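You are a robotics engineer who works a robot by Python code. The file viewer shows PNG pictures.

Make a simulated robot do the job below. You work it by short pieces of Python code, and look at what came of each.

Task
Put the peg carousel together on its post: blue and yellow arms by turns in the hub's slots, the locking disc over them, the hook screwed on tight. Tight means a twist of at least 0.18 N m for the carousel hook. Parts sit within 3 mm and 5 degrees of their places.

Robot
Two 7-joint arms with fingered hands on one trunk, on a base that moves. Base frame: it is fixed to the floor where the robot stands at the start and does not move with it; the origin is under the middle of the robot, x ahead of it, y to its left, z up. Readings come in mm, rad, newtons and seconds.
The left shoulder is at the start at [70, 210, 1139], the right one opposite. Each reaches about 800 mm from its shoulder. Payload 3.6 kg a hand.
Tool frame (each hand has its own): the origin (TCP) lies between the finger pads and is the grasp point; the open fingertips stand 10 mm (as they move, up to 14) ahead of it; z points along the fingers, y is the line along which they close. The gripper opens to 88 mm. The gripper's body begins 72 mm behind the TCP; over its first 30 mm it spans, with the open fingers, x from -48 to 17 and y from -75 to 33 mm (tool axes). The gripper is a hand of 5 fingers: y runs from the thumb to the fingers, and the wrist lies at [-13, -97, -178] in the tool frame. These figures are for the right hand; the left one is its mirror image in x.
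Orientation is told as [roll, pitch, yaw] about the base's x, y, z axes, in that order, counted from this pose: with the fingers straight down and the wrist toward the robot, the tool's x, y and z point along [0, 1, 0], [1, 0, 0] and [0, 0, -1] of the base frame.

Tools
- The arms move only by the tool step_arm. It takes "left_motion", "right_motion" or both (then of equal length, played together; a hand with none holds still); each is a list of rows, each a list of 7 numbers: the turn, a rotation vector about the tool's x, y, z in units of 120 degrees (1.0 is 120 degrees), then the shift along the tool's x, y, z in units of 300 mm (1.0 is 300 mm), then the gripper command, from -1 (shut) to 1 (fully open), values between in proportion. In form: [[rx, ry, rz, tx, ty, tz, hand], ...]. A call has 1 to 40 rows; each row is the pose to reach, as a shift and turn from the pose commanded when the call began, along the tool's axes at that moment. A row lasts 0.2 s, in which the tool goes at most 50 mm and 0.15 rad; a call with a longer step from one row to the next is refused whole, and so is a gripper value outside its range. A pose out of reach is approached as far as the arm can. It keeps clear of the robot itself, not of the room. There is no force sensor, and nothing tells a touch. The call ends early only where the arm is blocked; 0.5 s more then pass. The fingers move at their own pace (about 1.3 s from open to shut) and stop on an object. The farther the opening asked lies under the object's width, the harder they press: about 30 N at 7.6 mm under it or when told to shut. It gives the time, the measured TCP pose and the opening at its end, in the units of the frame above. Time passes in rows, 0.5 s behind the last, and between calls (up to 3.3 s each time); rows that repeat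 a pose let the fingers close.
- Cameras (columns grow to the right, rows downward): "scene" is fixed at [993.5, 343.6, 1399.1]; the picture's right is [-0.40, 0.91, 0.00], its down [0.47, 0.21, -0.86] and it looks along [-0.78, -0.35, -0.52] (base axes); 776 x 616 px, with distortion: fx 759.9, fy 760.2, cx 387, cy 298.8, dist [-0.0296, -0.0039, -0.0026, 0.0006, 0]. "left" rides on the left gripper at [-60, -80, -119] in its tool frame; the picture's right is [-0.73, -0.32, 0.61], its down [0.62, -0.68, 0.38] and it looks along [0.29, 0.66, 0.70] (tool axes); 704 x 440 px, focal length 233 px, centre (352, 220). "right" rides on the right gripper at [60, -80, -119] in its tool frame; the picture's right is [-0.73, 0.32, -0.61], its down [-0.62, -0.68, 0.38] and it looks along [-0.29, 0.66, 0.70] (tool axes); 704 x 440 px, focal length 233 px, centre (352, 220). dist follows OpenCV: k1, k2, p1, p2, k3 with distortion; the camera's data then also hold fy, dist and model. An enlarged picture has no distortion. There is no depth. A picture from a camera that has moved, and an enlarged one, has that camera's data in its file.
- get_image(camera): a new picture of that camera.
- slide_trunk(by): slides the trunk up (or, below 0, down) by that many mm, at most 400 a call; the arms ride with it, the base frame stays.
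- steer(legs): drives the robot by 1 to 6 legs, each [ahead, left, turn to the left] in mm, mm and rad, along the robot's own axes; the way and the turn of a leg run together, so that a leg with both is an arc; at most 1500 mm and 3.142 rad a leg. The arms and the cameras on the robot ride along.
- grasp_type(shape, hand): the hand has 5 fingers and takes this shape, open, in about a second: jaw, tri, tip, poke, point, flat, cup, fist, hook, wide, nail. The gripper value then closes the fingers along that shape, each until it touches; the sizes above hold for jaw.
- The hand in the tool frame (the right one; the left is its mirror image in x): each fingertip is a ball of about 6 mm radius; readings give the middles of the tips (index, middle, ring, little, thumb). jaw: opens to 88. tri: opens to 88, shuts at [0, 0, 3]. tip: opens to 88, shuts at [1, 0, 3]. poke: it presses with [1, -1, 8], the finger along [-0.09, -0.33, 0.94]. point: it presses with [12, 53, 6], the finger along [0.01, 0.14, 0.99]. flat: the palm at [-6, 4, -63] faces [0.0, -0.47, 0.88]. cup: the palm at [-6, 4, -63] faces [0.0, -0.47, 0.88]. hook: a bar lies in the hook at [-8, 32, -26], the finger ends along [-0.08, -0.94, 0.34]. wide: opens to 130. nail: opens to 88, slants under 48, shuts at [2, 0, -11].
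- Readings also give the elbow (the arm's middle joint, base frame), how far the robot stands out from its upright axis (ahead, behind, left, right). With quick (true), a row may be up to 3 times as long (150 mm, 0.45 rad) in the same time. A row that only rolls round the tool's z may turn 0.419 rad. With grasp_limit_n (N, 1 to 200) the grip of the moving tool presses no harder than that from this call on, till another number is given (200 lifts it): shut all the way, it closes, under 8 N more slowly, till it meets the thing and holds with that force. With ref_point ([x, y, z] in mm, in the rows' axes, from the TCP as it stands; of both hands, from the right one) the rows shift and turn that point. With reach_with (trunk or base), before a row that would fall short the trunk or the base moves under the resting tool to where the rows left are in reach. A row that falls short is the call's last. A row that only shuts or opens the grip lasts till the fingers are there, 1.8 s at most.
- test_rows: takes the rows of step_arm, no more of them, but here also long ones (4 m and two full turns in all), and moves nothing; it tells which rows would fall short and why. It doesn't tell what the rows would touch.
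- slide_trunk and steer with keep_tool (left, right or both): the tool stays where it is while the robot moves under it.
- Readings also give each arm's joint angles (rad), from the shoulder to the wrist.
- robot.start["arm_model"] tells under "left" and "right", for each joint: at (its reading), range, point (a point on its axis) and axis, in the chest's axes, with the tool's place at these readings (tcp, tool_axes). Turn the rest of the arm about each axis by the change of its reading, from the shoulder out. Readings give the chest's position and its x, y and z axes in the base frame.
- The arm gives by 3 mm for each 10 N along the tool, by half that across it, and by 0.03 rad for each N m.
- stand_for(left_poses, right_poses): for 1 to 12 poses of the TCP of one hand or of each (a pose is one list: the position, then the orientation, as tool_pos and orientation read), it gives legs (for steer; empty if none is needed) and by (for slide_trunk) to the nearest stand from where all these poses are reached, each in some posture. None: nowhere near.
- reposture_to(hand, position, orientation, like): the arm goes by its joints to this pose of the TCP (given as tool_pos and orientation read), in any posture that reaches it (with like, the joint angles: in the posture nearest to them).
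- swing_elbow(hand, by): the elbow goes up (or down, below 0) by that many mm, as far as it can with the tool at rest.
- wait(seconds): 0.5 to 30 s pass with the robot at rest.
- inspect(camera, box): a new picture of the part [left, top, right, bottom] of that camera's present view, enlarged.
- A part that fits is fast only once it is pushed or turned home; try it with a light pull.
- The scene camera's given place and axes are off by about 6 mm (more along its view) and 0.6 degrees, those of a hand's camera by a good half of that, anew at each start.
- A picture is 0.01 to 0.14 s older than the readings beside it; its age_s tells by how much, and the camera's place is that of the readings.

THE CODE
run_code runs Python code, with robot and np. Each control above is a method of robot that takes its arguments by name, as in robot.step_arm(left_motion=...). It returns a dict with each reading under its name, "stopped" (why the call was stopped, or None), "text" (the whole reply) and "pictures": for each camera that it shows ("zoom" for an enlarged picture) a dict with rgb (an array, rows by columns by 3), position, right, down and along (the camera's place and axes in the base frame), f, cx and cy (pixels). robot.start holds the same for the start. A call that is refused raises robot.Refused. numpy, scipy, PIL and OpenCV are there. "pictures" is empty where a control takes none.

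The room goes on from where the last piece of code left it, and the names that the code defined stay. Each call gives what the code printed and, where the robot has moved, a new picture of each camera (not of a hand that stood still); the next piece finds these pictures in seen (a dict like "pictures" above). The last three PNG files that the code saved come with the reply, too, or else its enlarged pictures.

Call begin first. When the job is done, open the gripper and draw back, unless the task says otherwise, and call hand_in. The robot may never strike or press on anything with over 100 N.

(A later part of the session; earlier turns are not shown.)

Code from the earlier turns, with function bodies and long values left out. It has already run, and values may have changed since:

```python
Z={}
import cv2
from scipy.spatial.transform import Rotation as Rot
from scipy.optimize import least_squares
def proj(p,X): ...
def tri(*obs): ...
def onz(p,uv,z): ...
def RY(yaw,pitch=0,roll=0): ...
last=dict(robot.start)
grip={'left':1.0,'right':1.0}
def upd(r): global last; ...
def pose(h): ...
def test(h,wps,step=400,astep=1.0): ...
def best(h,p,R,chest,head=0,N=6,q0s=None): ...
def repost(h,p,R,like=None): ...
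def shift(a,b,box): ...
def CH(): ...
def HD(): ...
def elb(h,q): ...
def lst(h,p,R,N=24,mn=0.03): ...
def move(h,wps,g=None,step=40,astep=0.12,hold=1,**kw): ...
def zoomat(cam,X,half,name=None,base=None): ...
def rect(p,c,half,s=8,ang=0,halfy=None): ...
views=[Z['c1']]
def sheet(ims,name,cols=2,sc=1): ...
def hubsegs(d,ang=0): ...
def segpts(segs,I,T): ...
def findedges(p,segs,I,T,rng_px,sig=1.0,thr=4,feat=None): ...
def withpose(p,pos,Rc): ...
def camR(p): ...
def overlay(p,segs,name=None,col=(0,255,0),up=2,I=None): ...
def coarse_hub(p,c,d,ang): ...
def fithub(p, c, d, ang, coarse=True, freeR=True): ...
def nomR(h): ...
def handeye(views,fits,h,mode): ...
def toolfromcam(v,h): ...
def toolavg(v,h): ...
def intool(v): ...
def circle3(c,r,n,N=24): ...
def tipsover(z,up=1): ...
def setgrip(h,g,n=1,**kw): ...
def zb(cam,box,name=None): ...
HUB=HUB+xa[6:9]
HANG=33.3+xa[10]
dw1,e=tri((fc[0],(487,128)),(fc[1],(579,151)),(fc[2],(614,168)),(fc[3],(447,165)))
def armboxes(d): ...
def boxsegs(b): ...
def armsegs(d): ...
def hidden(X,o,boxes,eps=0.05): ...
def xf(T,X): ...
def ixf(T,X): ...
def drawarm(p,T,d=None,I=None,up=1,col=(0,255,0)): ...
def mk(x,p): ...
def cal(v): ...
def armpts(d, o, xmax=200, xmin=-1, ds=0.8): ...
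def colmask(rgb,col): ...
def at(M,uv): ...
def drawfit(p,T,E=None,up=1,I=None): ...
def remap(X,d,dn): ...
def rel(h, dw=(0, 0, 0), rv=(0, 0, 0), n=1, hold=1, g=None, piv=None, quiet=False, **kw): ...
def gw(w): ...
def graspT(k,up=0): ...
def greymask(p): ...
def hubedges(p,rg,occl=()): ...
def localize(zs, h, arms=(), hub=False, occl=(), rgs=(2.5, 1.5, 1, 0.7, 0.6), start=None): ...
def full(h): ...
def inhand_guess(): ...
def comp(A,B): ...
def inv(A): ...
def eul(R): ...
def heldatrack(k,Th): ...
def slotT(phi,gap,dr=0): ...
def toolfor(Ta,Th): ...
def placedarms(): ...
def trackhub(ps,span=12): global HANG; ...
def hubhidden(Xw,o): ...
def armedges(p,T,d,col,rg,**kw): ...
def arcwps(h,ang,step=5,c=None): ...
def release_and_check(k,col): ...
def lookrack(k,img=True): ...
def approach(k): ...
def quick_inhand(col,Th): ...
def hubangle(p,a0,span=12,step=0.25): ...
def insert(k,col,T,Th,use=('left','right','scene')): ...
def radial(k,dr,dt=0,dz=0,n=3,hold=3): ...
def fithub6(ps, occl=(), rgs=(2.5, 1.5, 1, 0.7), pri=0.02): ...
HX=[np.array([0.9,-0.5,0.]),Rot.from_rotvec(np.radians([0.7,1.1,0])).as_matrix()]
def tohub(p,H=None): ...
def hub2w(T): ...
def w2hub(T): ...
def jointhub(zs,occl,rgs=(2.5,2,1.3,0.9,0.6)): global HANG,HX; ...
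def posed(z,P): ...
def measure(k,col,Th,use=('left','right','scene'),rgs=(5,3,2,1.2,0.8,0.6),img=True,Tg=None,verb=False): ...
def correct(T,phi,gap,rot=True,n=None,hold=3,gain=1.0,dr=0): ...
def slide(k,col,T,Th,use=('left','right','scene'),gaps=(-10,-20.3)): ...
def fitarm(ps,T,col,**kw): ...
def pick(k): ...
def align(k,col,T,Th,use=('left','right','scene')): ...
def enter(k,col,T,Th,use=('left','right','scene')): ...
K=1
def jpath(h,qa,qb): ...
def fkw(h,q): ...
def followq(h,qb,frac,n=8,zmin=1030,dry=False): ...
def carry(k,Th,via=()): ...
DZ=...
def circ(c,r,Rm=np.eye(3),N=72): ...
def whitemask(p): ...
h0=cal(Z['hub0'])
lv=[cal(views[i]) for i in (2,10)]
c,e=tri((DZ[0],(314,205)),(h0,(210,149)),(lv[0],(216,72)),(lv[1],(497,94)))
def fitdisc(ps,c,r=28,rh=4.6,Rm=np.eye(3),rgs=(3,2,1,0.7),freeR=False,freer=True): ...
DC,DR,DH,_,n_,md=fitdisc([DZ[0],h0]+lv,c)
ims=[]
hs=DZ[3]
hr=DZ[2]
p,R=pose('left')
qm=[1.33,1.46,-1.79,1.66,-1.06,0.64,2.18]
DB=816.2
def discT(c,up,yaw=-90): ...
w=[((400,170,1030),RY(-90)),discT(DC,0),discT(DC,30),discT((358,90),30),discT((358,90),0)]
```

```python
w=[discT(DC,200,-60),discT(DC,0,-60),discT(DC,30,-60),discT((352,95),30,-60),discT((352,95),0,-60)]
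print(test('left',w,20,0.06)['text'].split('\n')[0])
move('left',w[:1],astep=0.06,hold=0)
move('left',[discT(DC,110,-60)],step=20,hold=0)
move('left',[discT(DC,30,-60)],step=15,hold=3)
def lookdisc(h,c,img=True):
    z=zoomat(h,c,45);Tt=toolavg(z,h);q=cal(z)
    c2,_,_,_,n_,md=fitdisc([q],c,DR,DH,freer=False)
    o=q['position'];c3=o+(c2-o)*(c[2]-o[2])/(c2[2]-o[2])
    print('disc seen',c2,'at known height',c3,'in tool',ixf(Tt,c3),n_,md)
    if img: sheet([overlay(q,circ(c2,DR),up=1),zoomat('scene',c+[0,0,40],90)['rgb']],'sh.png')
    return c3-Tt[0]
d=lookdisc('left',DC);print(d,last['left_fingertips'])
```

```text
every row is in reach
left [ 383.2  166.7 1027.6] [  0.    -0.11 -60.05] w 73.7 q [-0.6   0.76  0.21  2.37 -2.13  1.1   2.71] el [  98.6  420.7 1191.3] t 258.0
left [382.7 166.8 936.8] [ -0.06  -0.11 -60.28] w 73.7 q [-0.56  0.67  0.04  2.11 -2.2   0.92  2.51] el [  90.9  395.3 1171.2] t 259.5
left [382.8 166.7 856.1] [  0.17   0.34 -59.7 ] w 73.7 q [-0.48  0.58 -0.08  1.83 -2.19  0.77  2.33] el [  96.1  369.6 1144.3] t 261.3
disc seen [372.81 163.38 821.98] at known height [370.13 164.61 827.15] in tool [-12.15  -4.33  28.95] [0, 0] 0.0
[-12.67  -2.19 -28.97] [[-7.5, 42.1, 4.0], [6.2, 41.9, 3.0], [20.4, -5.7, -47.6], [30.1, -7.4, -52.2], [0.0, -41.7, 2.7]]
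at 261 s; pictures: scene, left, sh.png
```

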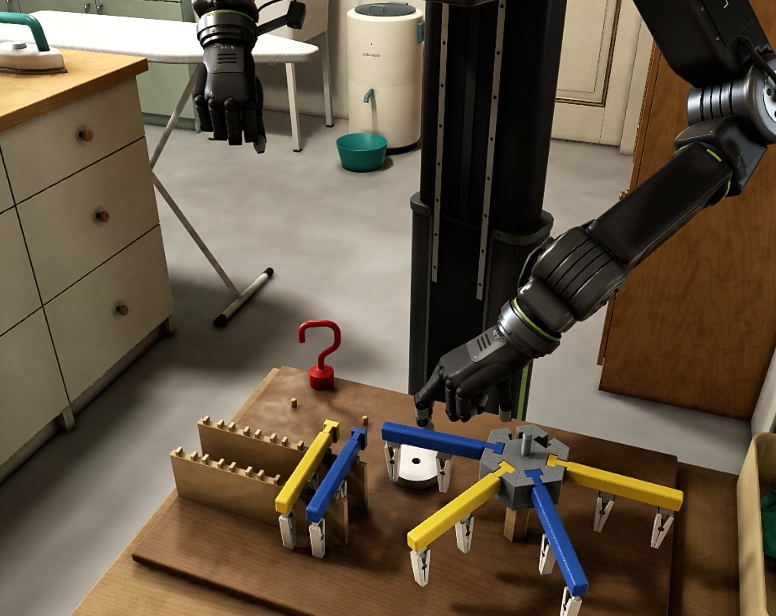

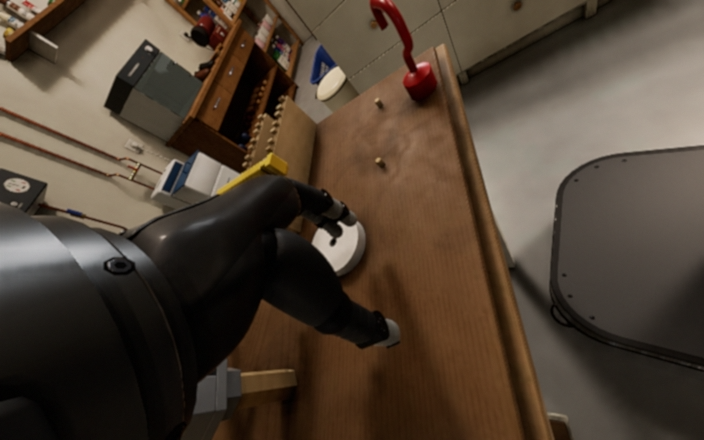

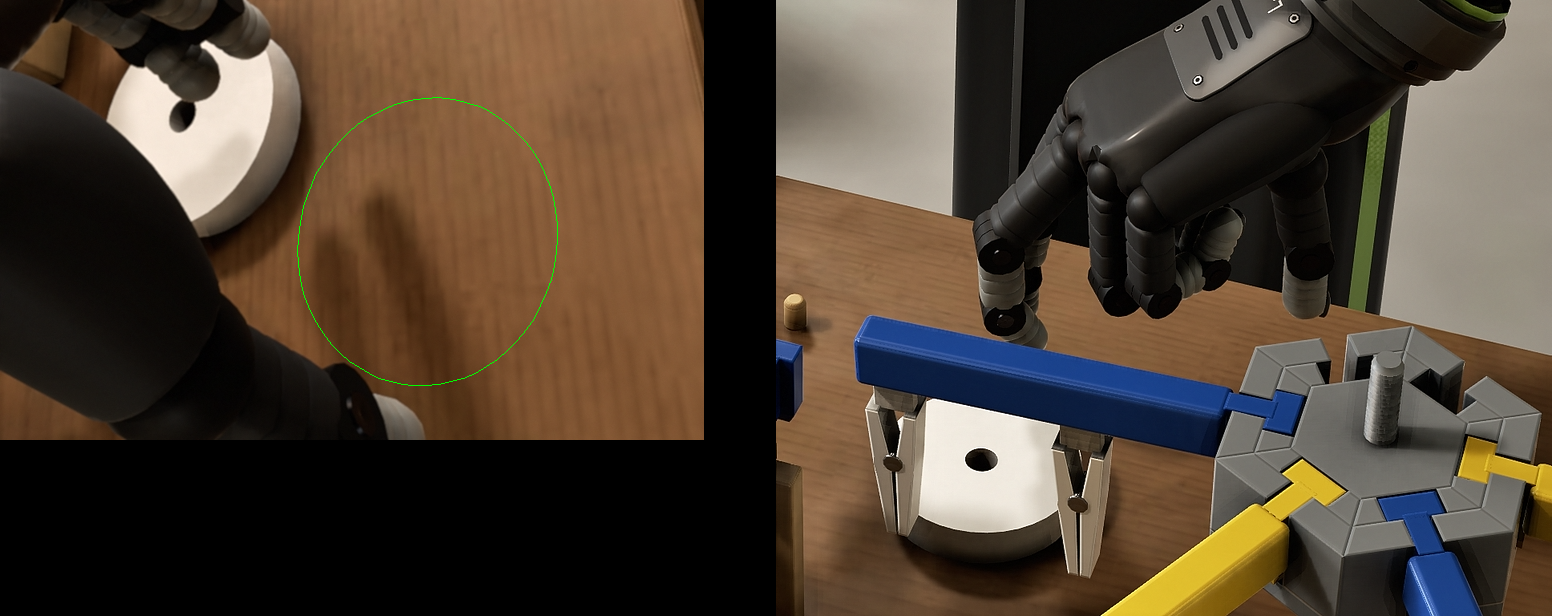

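```python
zs_=cal(zoomat('scene',[430,135,827],45));zr=cal(zoomat('right',[430,135,827],45));zl=cal(zoomat('left',[430,135,827],45))
c=onz(seen['scene'] if False else cal(full('scene')),(416,461),827.15);print(c)
c2,_,_,Rm,n_,md=fitdisc([zs_,zl],c,DR,DH,freer=False,rgs=(4,3,2,1,.7));print(c2,n_,md)
hk=cal(zoomat('scene',[345,-50,850],48));print('hook shift px',shift(DZ[3],hk,(320,30,620,470)))
P_,ih=jointhub([zoomat('scene',HUB,45),zoomat('right',HUB,45)],[a[0] for a in placedarms()]);print(HANG,HX[0],eul(HX[1]),ih)
sheet([overlay(p,circ(c2,DR),up=1) for p in (zs_,zr,zl)],'sh.png')
upd(robot.wait(seconds=1));z2=cal(zoomat('scene',[430,135,827],45));print('disc still moving?',shift(zs_,z2,(280,230,500,420)))
```

```text
[435.32 130.46 827.15]
[436.12 130.96 828.26] [35, 40, 47, 32] 0.06
hook shift px (array([0.03, 0.  ], dtype=float32), 1.0)
33.608274212112256 [ 1.3  -0.41  0.11] [0.46 2.03 0.01] {'n': [229, 225], 'med': 0.071, 'dp': {'right': array([0.5 , 0.3 , 0.75])}}
disc still moving? (array([ 5.34, 31.14], dtype=float32), 0.305)
at 262 s; pictures: scene, sh.png
```

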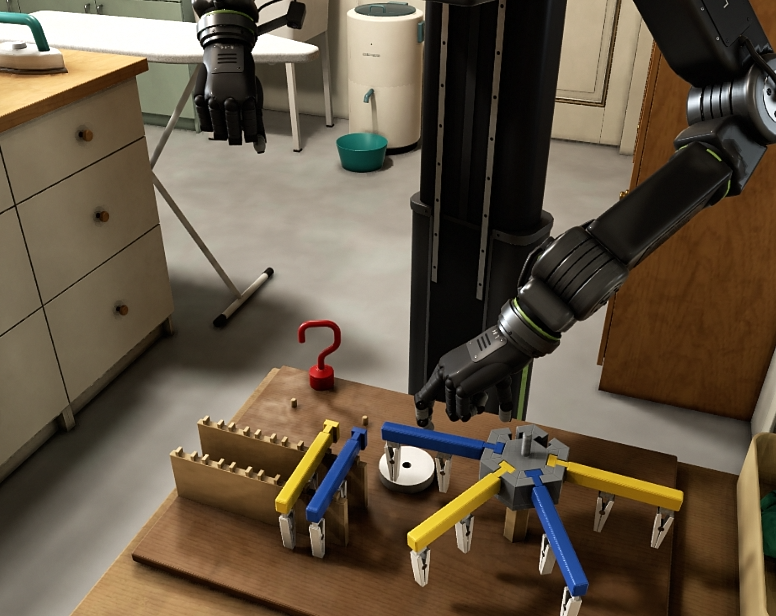

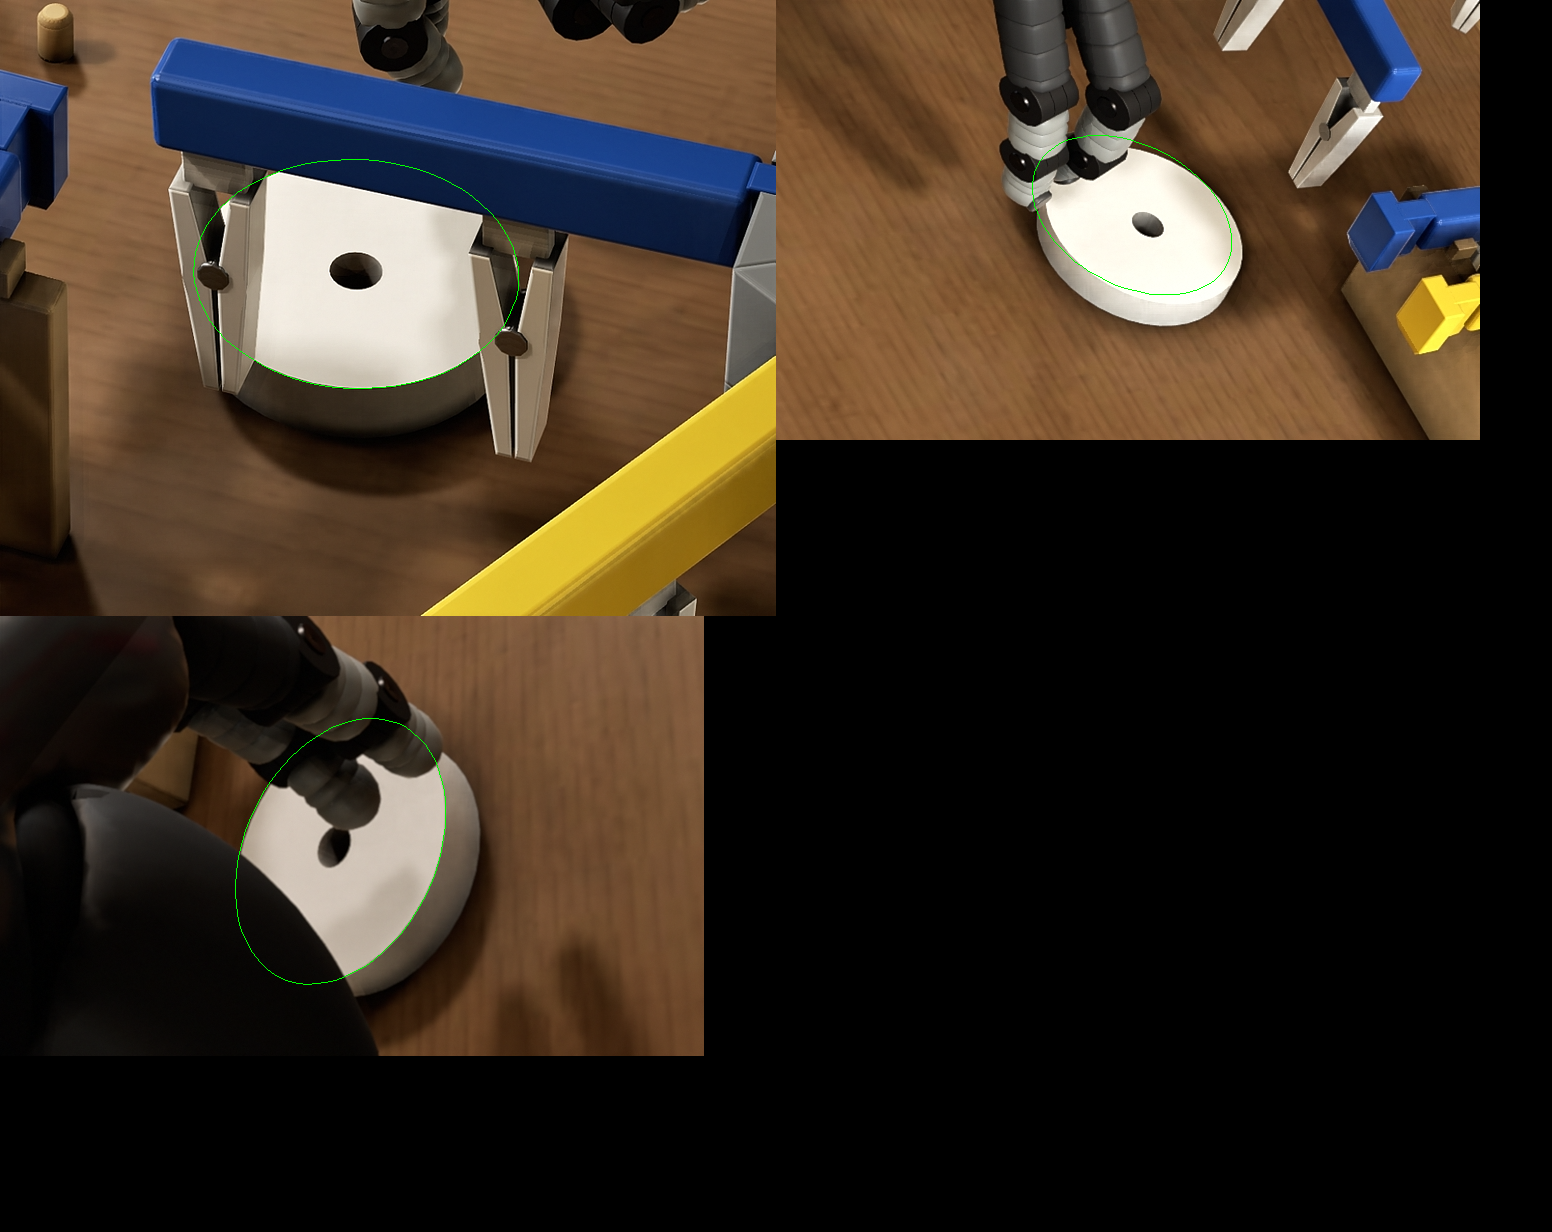

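```python
def finddisc(guess,cams=('scene','left')):
    ps=[cal(zoomat(c,guess,45)) for c in cams]
    # coarse: match a white circle in the rectified scene view
    s=3;im=rect(ps[0],np.array([guess[0],guess[1],827.15]),55,s);M=whitemask({'rgb':im}).astype(np.float32)
    t=-np.ones((int(68*s),)*2,np.float32)*0.5;cv2.circle(t,(34*s,34*s),int(DR*s),1,-1);cv2.circle(t,(34*s,34*s),int(DH*s),-8,-1)
    r=cv2.matchTemplate(M,t,cv2.TM_CCORR);j,i=np.unravel_index(r.argmax(),r.shape)
    c=np.array([guess[0]+i/s-21,guess[1]+21-j/s,827.15])
    c2,_,_,_,n_,md=fitdisc(ps,c,DR,DH,freer=False,rgs=(3,2,1,.7));return c2,ps,n_,md
c2=np.array([445,124,827.])
for i in range(3):
    upd(robot.wait(seconds=2));c2,ps,n_,md=finddisc(c2);print(c2,n_,md)
sheet([overlay(p,circ(c2,DR),up=1) for p in ps],'sh.png')
```

```text
[445.71 124.24 827.91] [108, 40, 41, 29] 0.085
[445.71 124.24 827.92] [108, 40, 39, 29] 0.084
[445.71 124.24 827.91] [108, 40, 40, 29] 0.084
at 268 s; pictures: scene, sh.png
```

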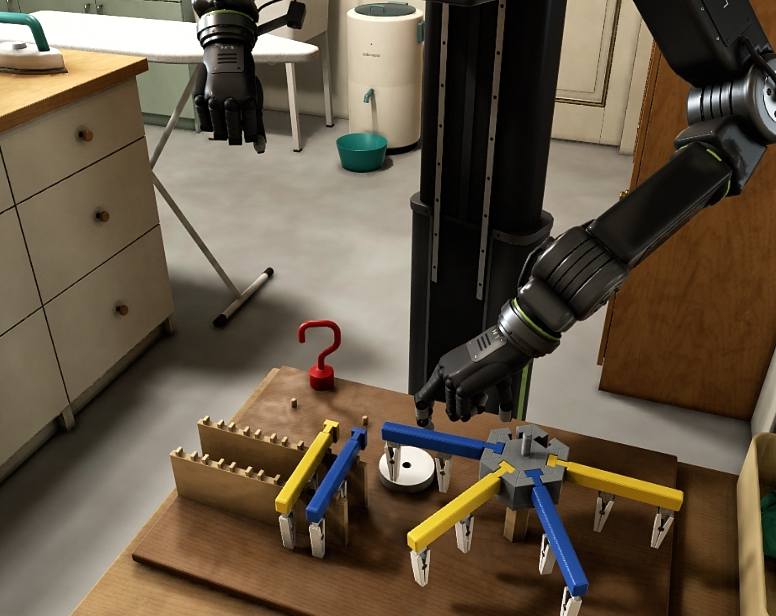

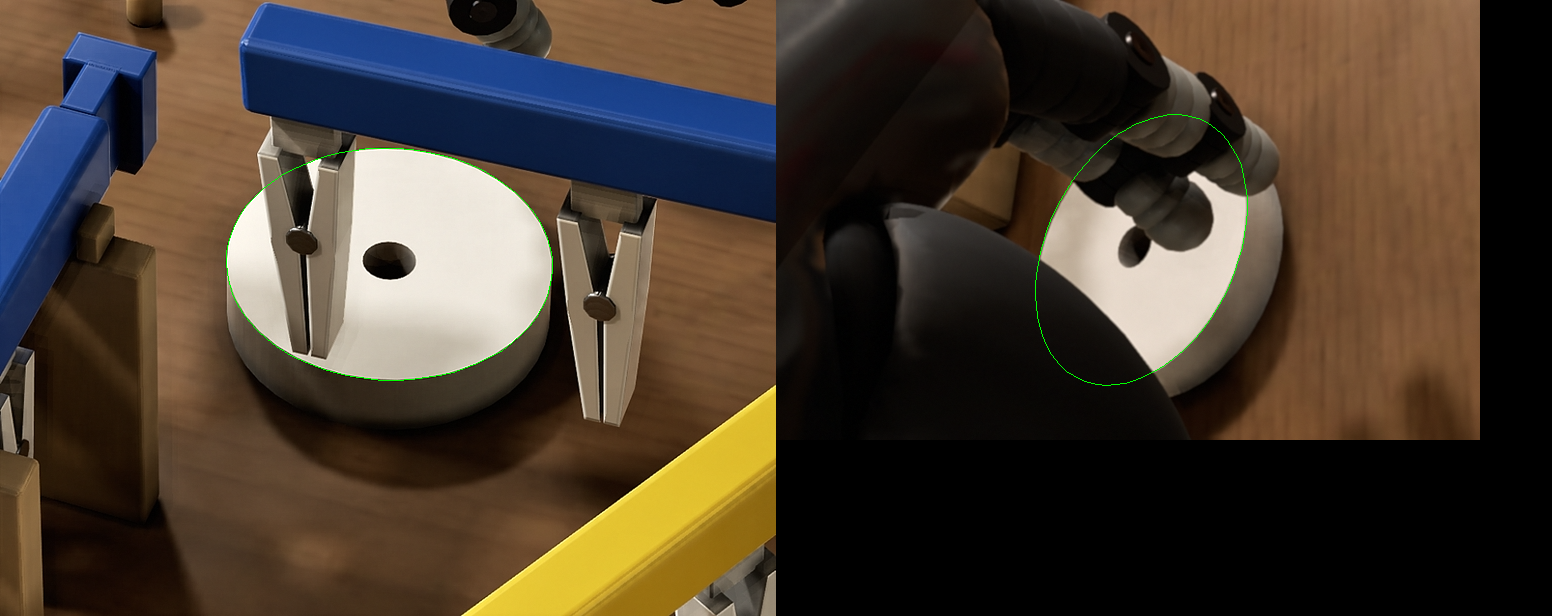

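```python
DC=np.array([445.7,124.2,827.5])
move('left',[((375,160,1000),RY(-60))],step=25,hold=0)
upd(robot.grasp_type(shape='poke',hand='left'));grip['left']=1;print(last['left_fingertips'],last['left_gripper_width'])
RP=Rot.from_euler('y',-25,degrees=True).as_matrix()@RY(-25)
for P in [(400,124,1000),(446,124,832),(358,90,832)]:
    print(P)
    for m,q in lst('left',P,RP,16)[:4]: print('  ',round(m,2),q,elb('left',q))
w=[((380,130,1000),RP),((390,124,900),RP),((446,124,850),RP),((446,124,830),RP),((358,90,830),RP),((358,90,900),RP)]
print(test('left',w,20,0.06)['text'].split('\n')[0])
```

```text
left [ 374.4  158.6 1000.5] [ -0.06  -0.06 -59.93] w 73.7 q [-0.61  0.7   0.15  2.33 -2.2   1.06  2.67] el [  90.1  410.8 1183.7] t 270.1
[[-0.9, 3.9, 4.1], [6.7, -2.8, -36.0], [20.8, -5.9, -44.2], [33.2, -7.7, -45.1], [-9.8, 2.2, -31.6]] 0.0
(400, 124, 1000)
   0.16 [ 0.54  1.19 -1.74  2.36 -0.7  -1.26  1.66] [ 277.56  432.92 1264.4 ]
   0.16 [-0.7  -0.25  0.2   2.36 -2.69  0.66  2.35] [ -41.99  162.93 1138.91]
   0.16 [-0.18  1.12 -0.93  2.36  2.43  1.06 -1.74] [ 199.57  444.96 1231.04]
   0.16 [-0.7   0.54 -0.2   2.36  2.71  0.66 -2.52] [  35.44  371.65 1164.25]
(446, 124, 832)
   0.89 [-0.26  0.62 -0.65  1.61 -1.09 -0.52  1.55] [ 140.95  355.87 1129.57]
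   0.82 [-0.3   0.57 -0.56  1.61  2.04  0.46 -1.65] [ 127.08  347.78 1124.71]
(358, 90, 832)
   0.74 [-0.41  0.56 -0.72  1.71  1.88  0.67 -1.56] [  93.42  349.85 1129.91]
   0.74 [-0.41  0.56 -0.72  1.71 -1.27 -0.67  1.58] [  93.37  349.79 1129.88]
   0.36 [-0.66 -0.04 -0.04  1.71 -0.58 -0.01  0.31] [ -20.76  215.56 1125.34]
   0.35 [-0.66 -0.05 -0.03  1.71  0.48 -0.01 -0.75] [ -21.38  213.27 1125.47]
every row is in reach
at 272 s; pictures: scene, left
```

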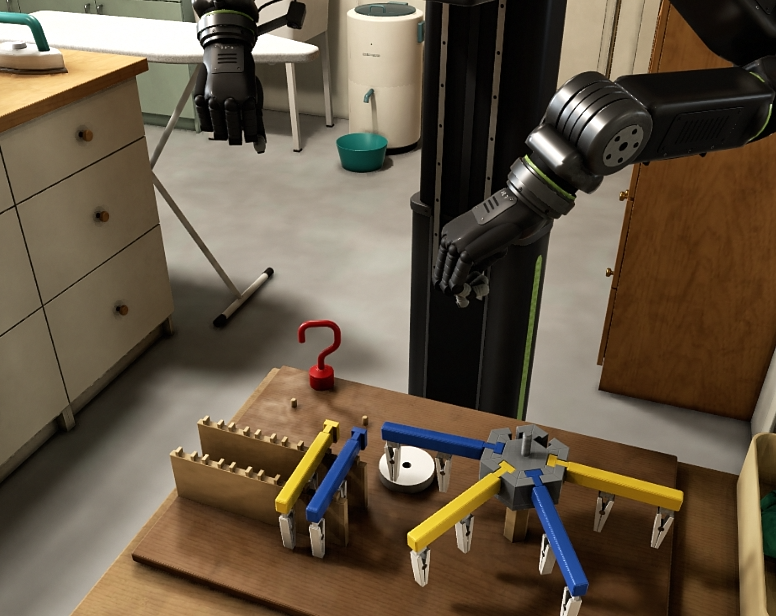

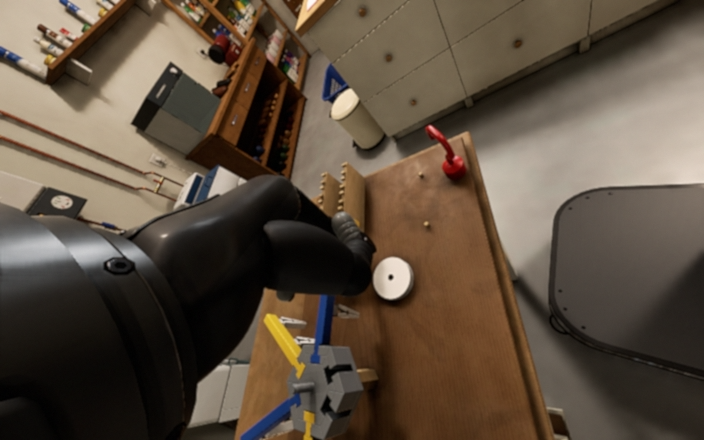

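```python
TIP=np.array([-1,2,3.])
def tipT(X,R=RP): return np.array(X,float)-R@TIP,R
def mv(h,w,tol=5,**kw):
    move(h,[w],**kw);e=np.linalg.norm(pose(h)[0]-w[0]);er=np.degrees(np.linalg.norm(Rot.from_matrix(pose(h)[1]@w[1].T).as_rotvec()))
    assert e<tol and er<3,(e,er)
mv('left',((385,140,930),Rot.from_euler('y',-15,degrees=True).as_matrix()@RY(-55)),step=15,astep=0.05,hold=0)
mv('left',((395,125,885),RP),step=15,astep=0.05,hold=0)
mv('left',tipT((440,124,855)),step=12,hold=3)
print(last['left_fingertips'])
c2,ps,n_,md=finddisc(DC);print(c2,n_,md)
Tt=pose('left');t=xf(Tt,TIP)
sheet([overlay(p,circle3(t,6,t-p['position']),up=1) for p in ps+[cal(zoomat('right',DC+[0,0,25],60))]],'sh.png')
```

```text
left [384.6 140.9 930.1] [ 12.43  -8.54 -55.81] w 0.0 q [-0.66  0.48  0.01  2.15 -2.49  0.66  2.48] el [  38.   359.1 1153.3] t 273.4
left [394.9 127.3 885.2] [ 11.29 -22.29 -27.67] w 0.0 q [-0.66 -0.04  0.1   1.93 -2.57  0.25  2.33] el [ -22.2  217.8 1127.7] t 276.8
  off by [ 0.1 -2.3 -0.2] 
left [439.7 126.3 857.2] [ 11.  -22.8 -27.1] w 0.0 q [-0.5   0.01  0.09  1.75 -2.56  0.22  2.36] el [  22.7  221.2 1104.3] t 278.4
  off by [-2.23 -0.55 -0.07] 
[[-2.6, 1.1, 3.2], [6.7, -3.0, -40.5], [21.5, -5.6, -47.4], [30.7, -7.9, -52.4], [-4.8, -2.2, -34.4]]
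[446.29 124.61 828.61] [100, 40, 84, 40] 0.101
at 278 s; pictures: scene, left, sh.png
```

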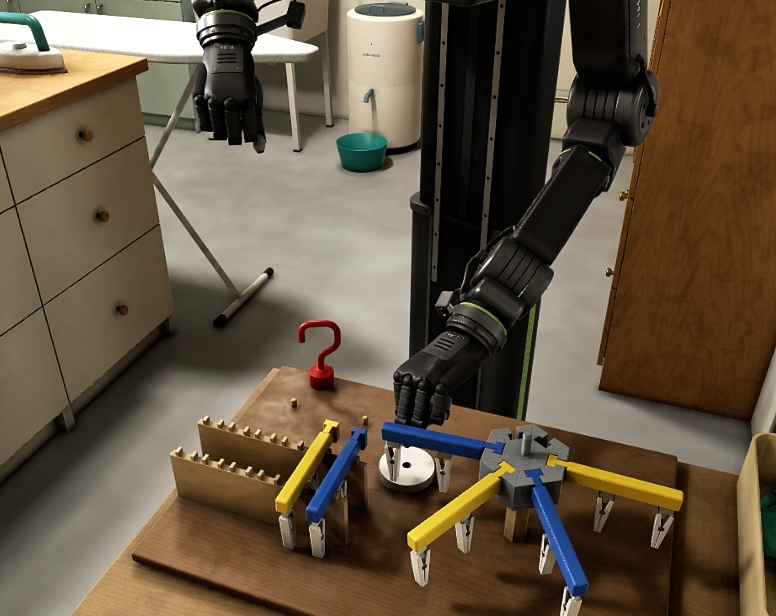

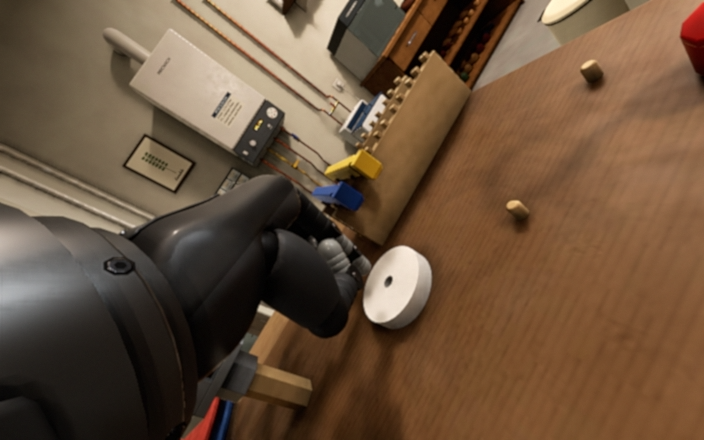

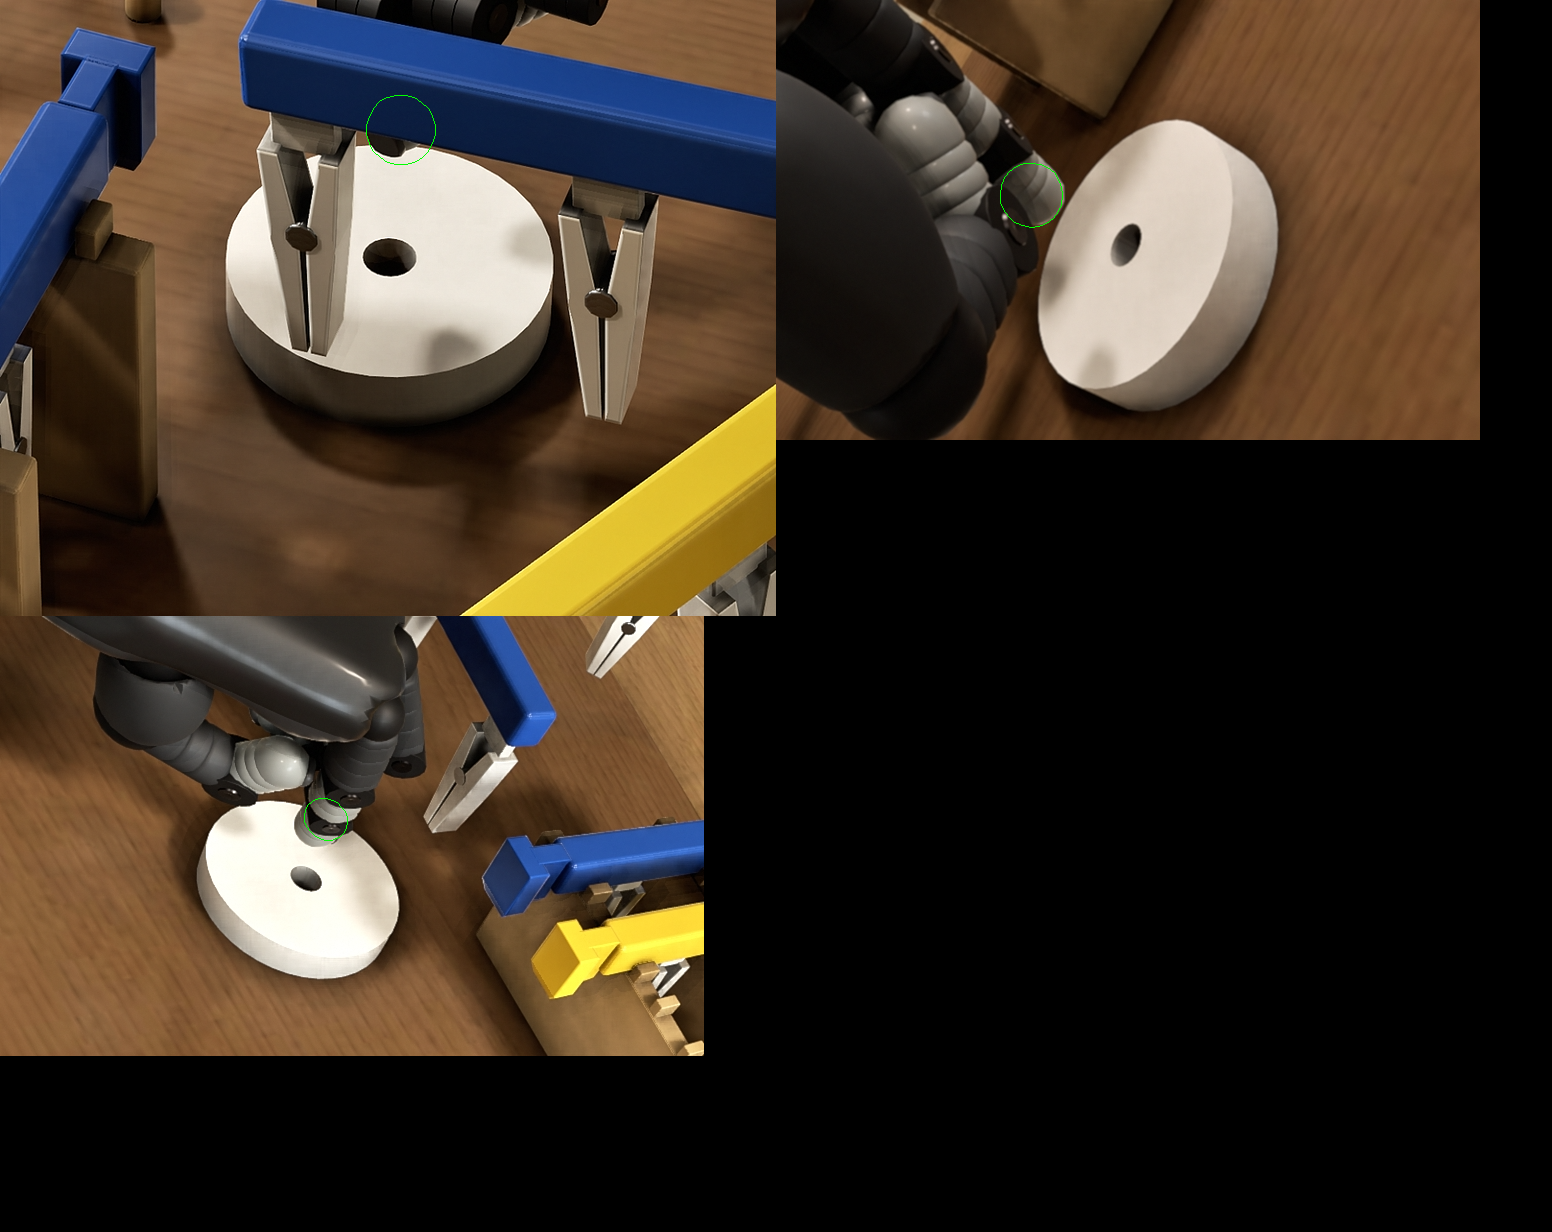

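```python
TIP=np.array([-2.3,0.5,3.])
f=full('left');Tt=toolavg(f,'left');t=xf(Tt,TIP);dd_=np.array([c2[0],c2[1],828.2+3.7])-t;print(dd_)
rel('left',dd_+[0,0,8],n=4,hold=1)
rel('left',(0,0,-9),n=5,hold=2)
ims=[zoomat('right',DC+[0,0,15],40)['rgb'],zoomat('left',DC,40)['rgb']]
dirn=np.array([358-446,92-124.5,0]);dirn/=np.linalg.norm(dirn)
rel('left',dirn*20,n=5,hold=2)
ims+=[zoomat('right',DC+[0,0,15],40)['rgb'],zoomat('left',DC+dirn*20,40)['rgb']]
sheet(ims,'sh.png')
```

```text
[  5.56   0.6  -22.23]
left [444.7 127.6 843. ] [ 10.94 -22.57 -27.04] w 0.0 q [-0.47  0.04  0.07  1.67 -2.53  0.17  2.35] el [  37.8  229.8 1100.1] t 279.6
left [444.4 125.4 835. ] [ 10.94 -22.8  -26.99] w 0.0 q [-0.46  0.05  0.05  1.64 -2.51  0.14  2.35] el [  40.1  231.1 1098.6] t 281.0
left [426.3 119.6 834.7] [ 11.06 -22.8  -26.99] w 0.0 q [-0.51  0.03  0.04  1.66 -2.51  0.12  2.32] el [  29.   228.3 1102.5] t 282.5
at 283 s; pictures: scene, left, sh.png
```

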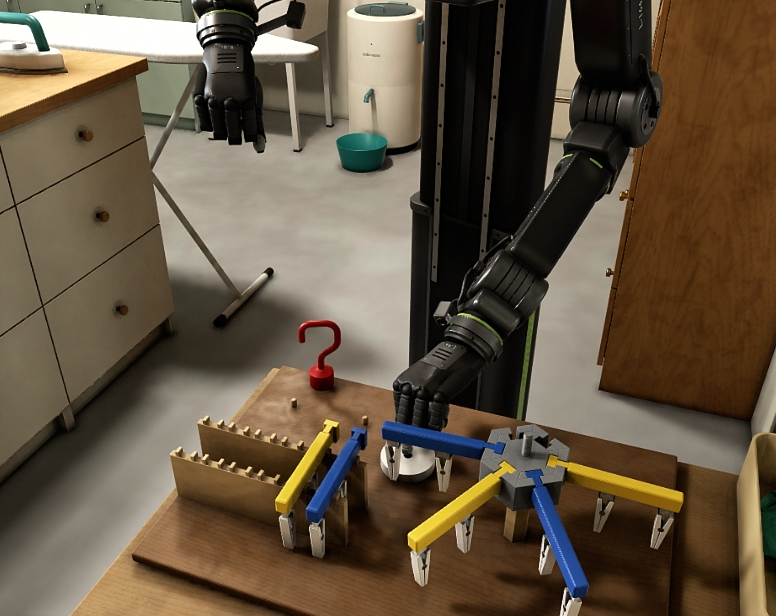

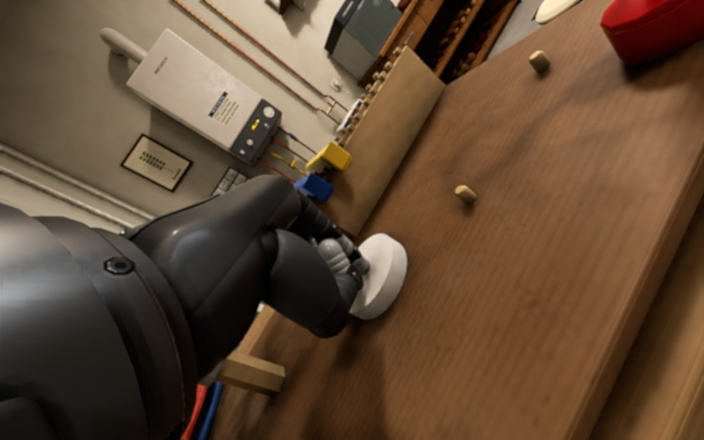

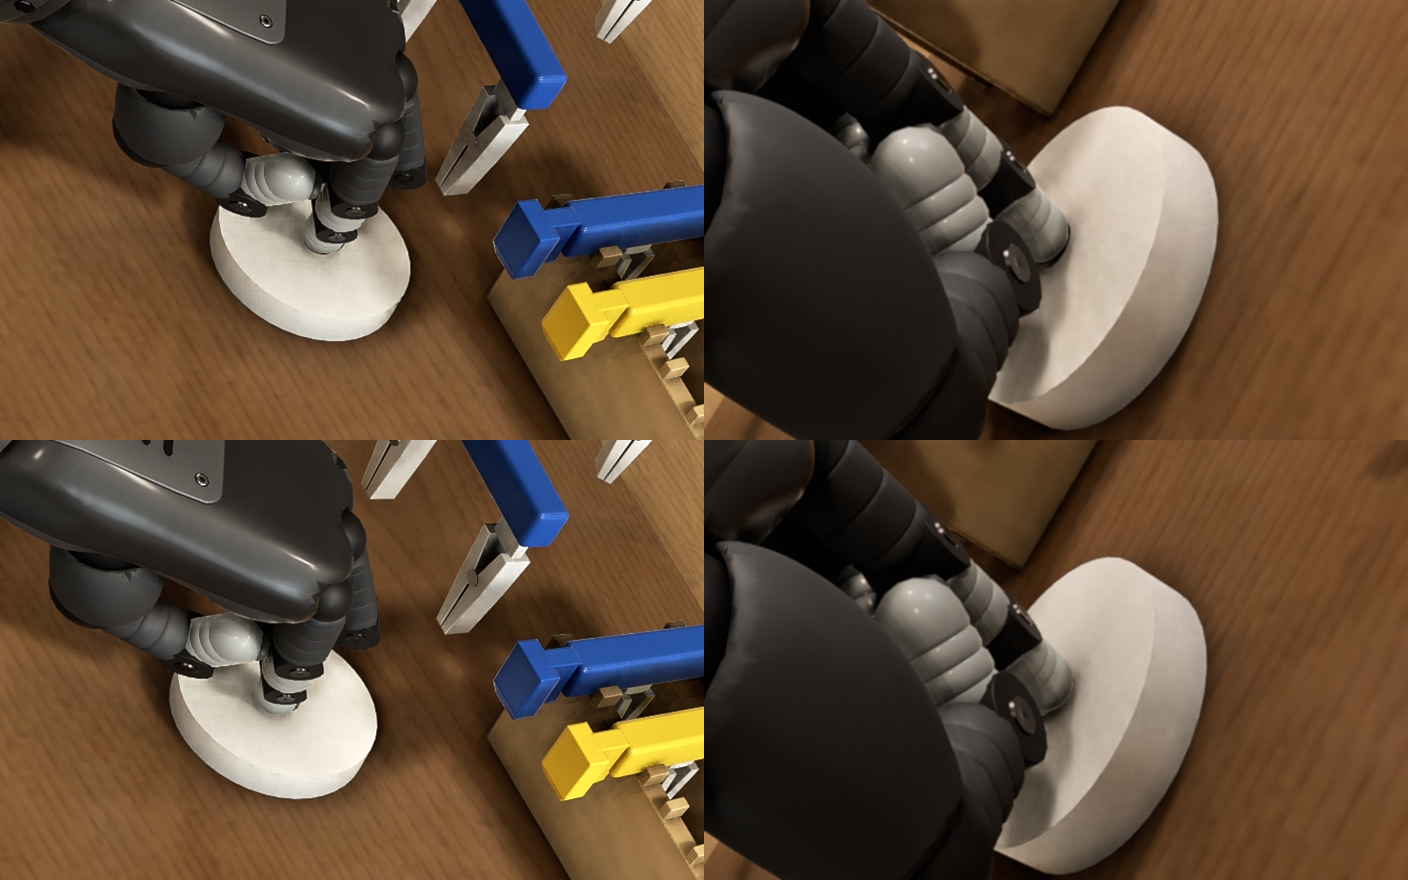

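```python
p,R=pose('left');print(test('left',[(p+dirn*72,R),(p+dirn*72+[0,0,60],R)],6,0.1)['text'].split('\n')[0])
rel('left',dirn*72,n=14,hold=1)
rel('left',(0,0,40),n=5,hold=2)
DC,ps,n_,md=finddisc(np.array([360,93,827.]));print(DC,n_,md)
P_,ih=jointhub([zoomat('scene',HUB,45),zoomat('right',HUB,45)],[a[0] for a in placedarms()]);print(HANG,HX[0],eul(HX[1]),ih)
sheet([overlay(p,circ(DC,DR),up=1) for p in ps]+[zoomat('scene',HUB,45)['rgb']],'sh.png')
```

```text
every row is in reach
left [358.6  94.3 833.6] [ 10.94 -22.75 -27.1 ] w 0.0 q [-0.67 -0.03 -0.03  1.73 -2.5   0.    2.24] el [ -24.3  217.4 1129.8] t 285.8
left [358.4  94.2 874.3] [ 10.94 -22.75 -27.1 ] w 0.0 q [-0.74 -0.12  0.03  1.91 -2.52  0.14  2.19] el [ -49.9  197.  1141.9] t 287.4
[365.65  95.32 828.24] [64, 27, 119, 40] 0.075
33.50713943106367 [1.4  0.02 0.01] [-0.08  2.34 -0.  ] {'n': [233, 229], 'med': 0.064, 'dp': {'right': array([0.36, 0.42, 1.13])}}
at 287 s; pictures: scene, left, sh.png
```

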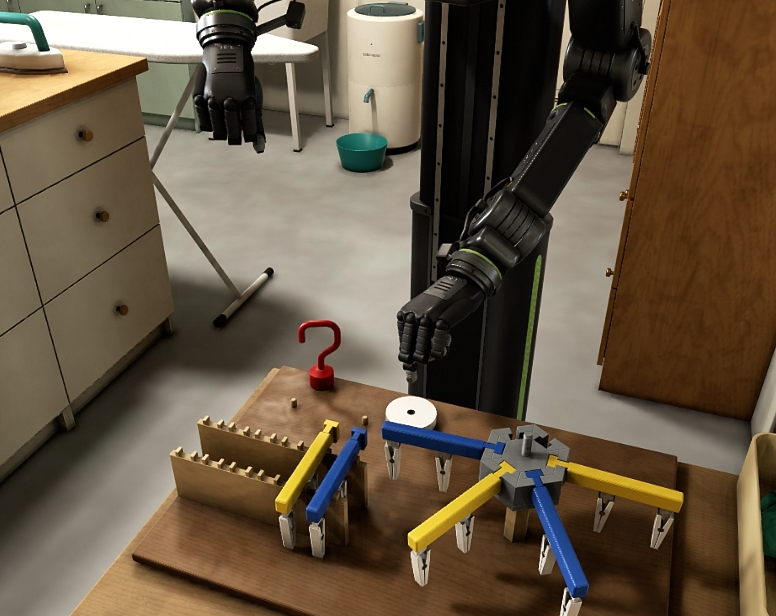

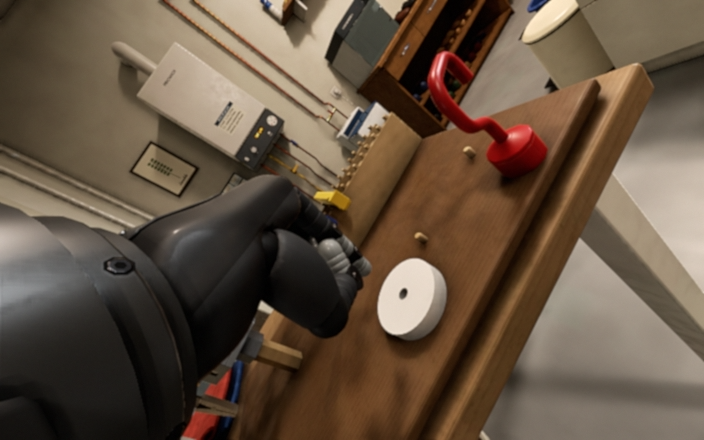

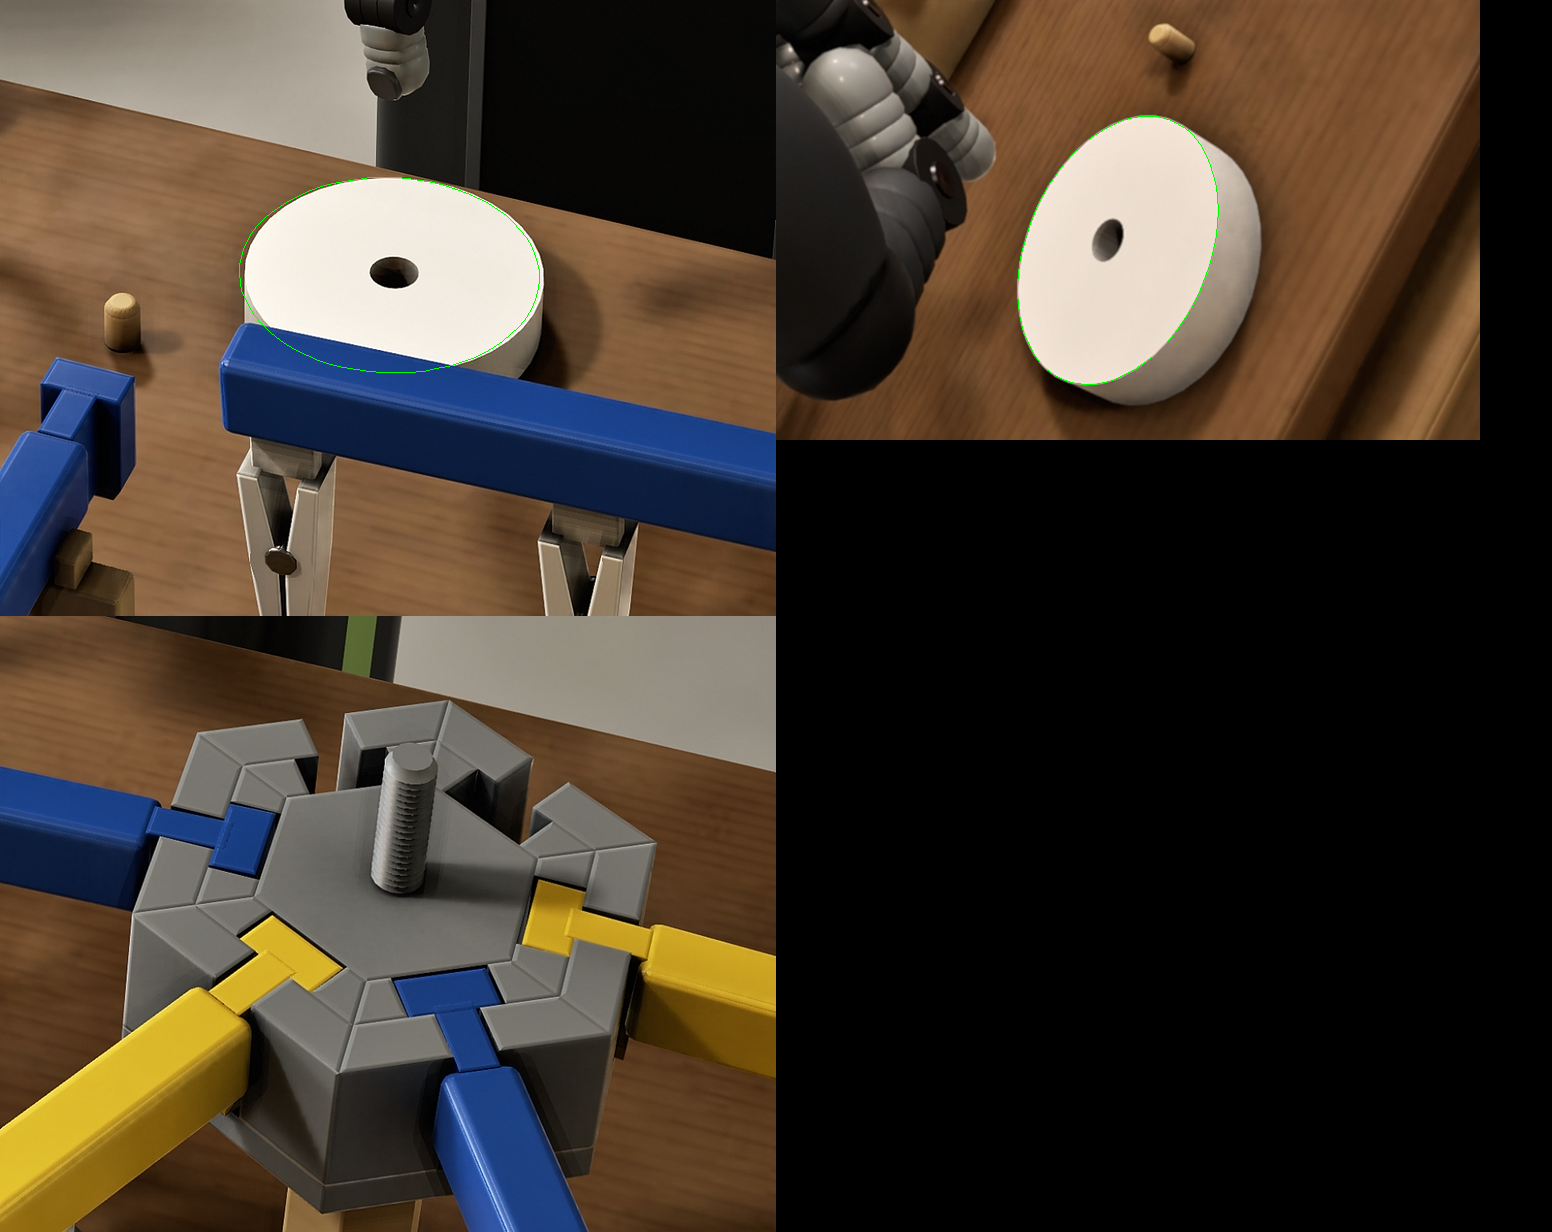

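```python
mv('left',((385,135,940),Rot.from_euler('y',-15,degrees=True).as_matrix()@RY(-55)),step=15,astep=0.05,hold=0)
mv('left',((440,135,1060),RY(-80)),step=20,astep=0.05,hold=0)
upd(robot.grasp_type(shape='tri',hand='left'));grip['left']=1
o=best('left',(540,100,1070),RY(-86),CH(),HD(),q0s=[[1.4,1.0,-1.9,1.7,-1,0.6,2.0]]);print(o,CH())
a=jpath('left',last['left_joint angles'],o[0][1]);print(a);assert a[:,2].min()>1000
repost('left',(540,100,1070),RY(-86),o[0][1]);print(CH())
```

```text
left [384.9 136.1 940.4] [ 12.38  -8.71 -55.75] w 0.0 q [-0.65  0.33  0.08  2.19 -2.46  0.78  2.34] el [  20.4  321.5 1139.4] t 290.3
left [ 439.2  132.4 1060.5] [  0.06   0.17 -80.1 ] w 0.0 q [-0.12  0.88 -0.04  2.18 -1.86  1.29  2.49] el [ 205.4  410.3 1189.5] t 293.8
  off by [ 0.8  2.6 -0.5] 
[(np.float64(0.7157807687699772), array([ 1.44,  1.11, -1.85,  1.75, -1.18,  0.7 ,  2.26]))] [  22.5    1.3 1385.4]
[[ 437.36  134.26 1061.54    0.3     0.03  -80.08]
 [ 442.74   78.11 1069.09   -0.64   -4.98  -88.5 ]
 [ 446.23   43.43 1073.08   -1.35   -7.08  -94.43]
 [ 454.91   29.85 1072.31   -2.06   -6.85  -97.26]
 [ 473.32   35.83 1069.     -2.45   -5.04  -96.72]
 [ 502.51   59.7  1067.     -1.92   -2.46  -92.86]
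 [ 540.    100.   1070.     -0.     -0.    -86.  ]]
left [ 539.2  100.1 1069.8] [ -0.17  -0.23 -86.17] w 85.7 q [ 1.46  1.12 -1.87  1.77 -1.18  0.69  2.26] el [ 360.4  400.3 1359.7] t 297.6
[  22.7   -0.2 1386.8]
at 298 s; pictures: scene, left
```

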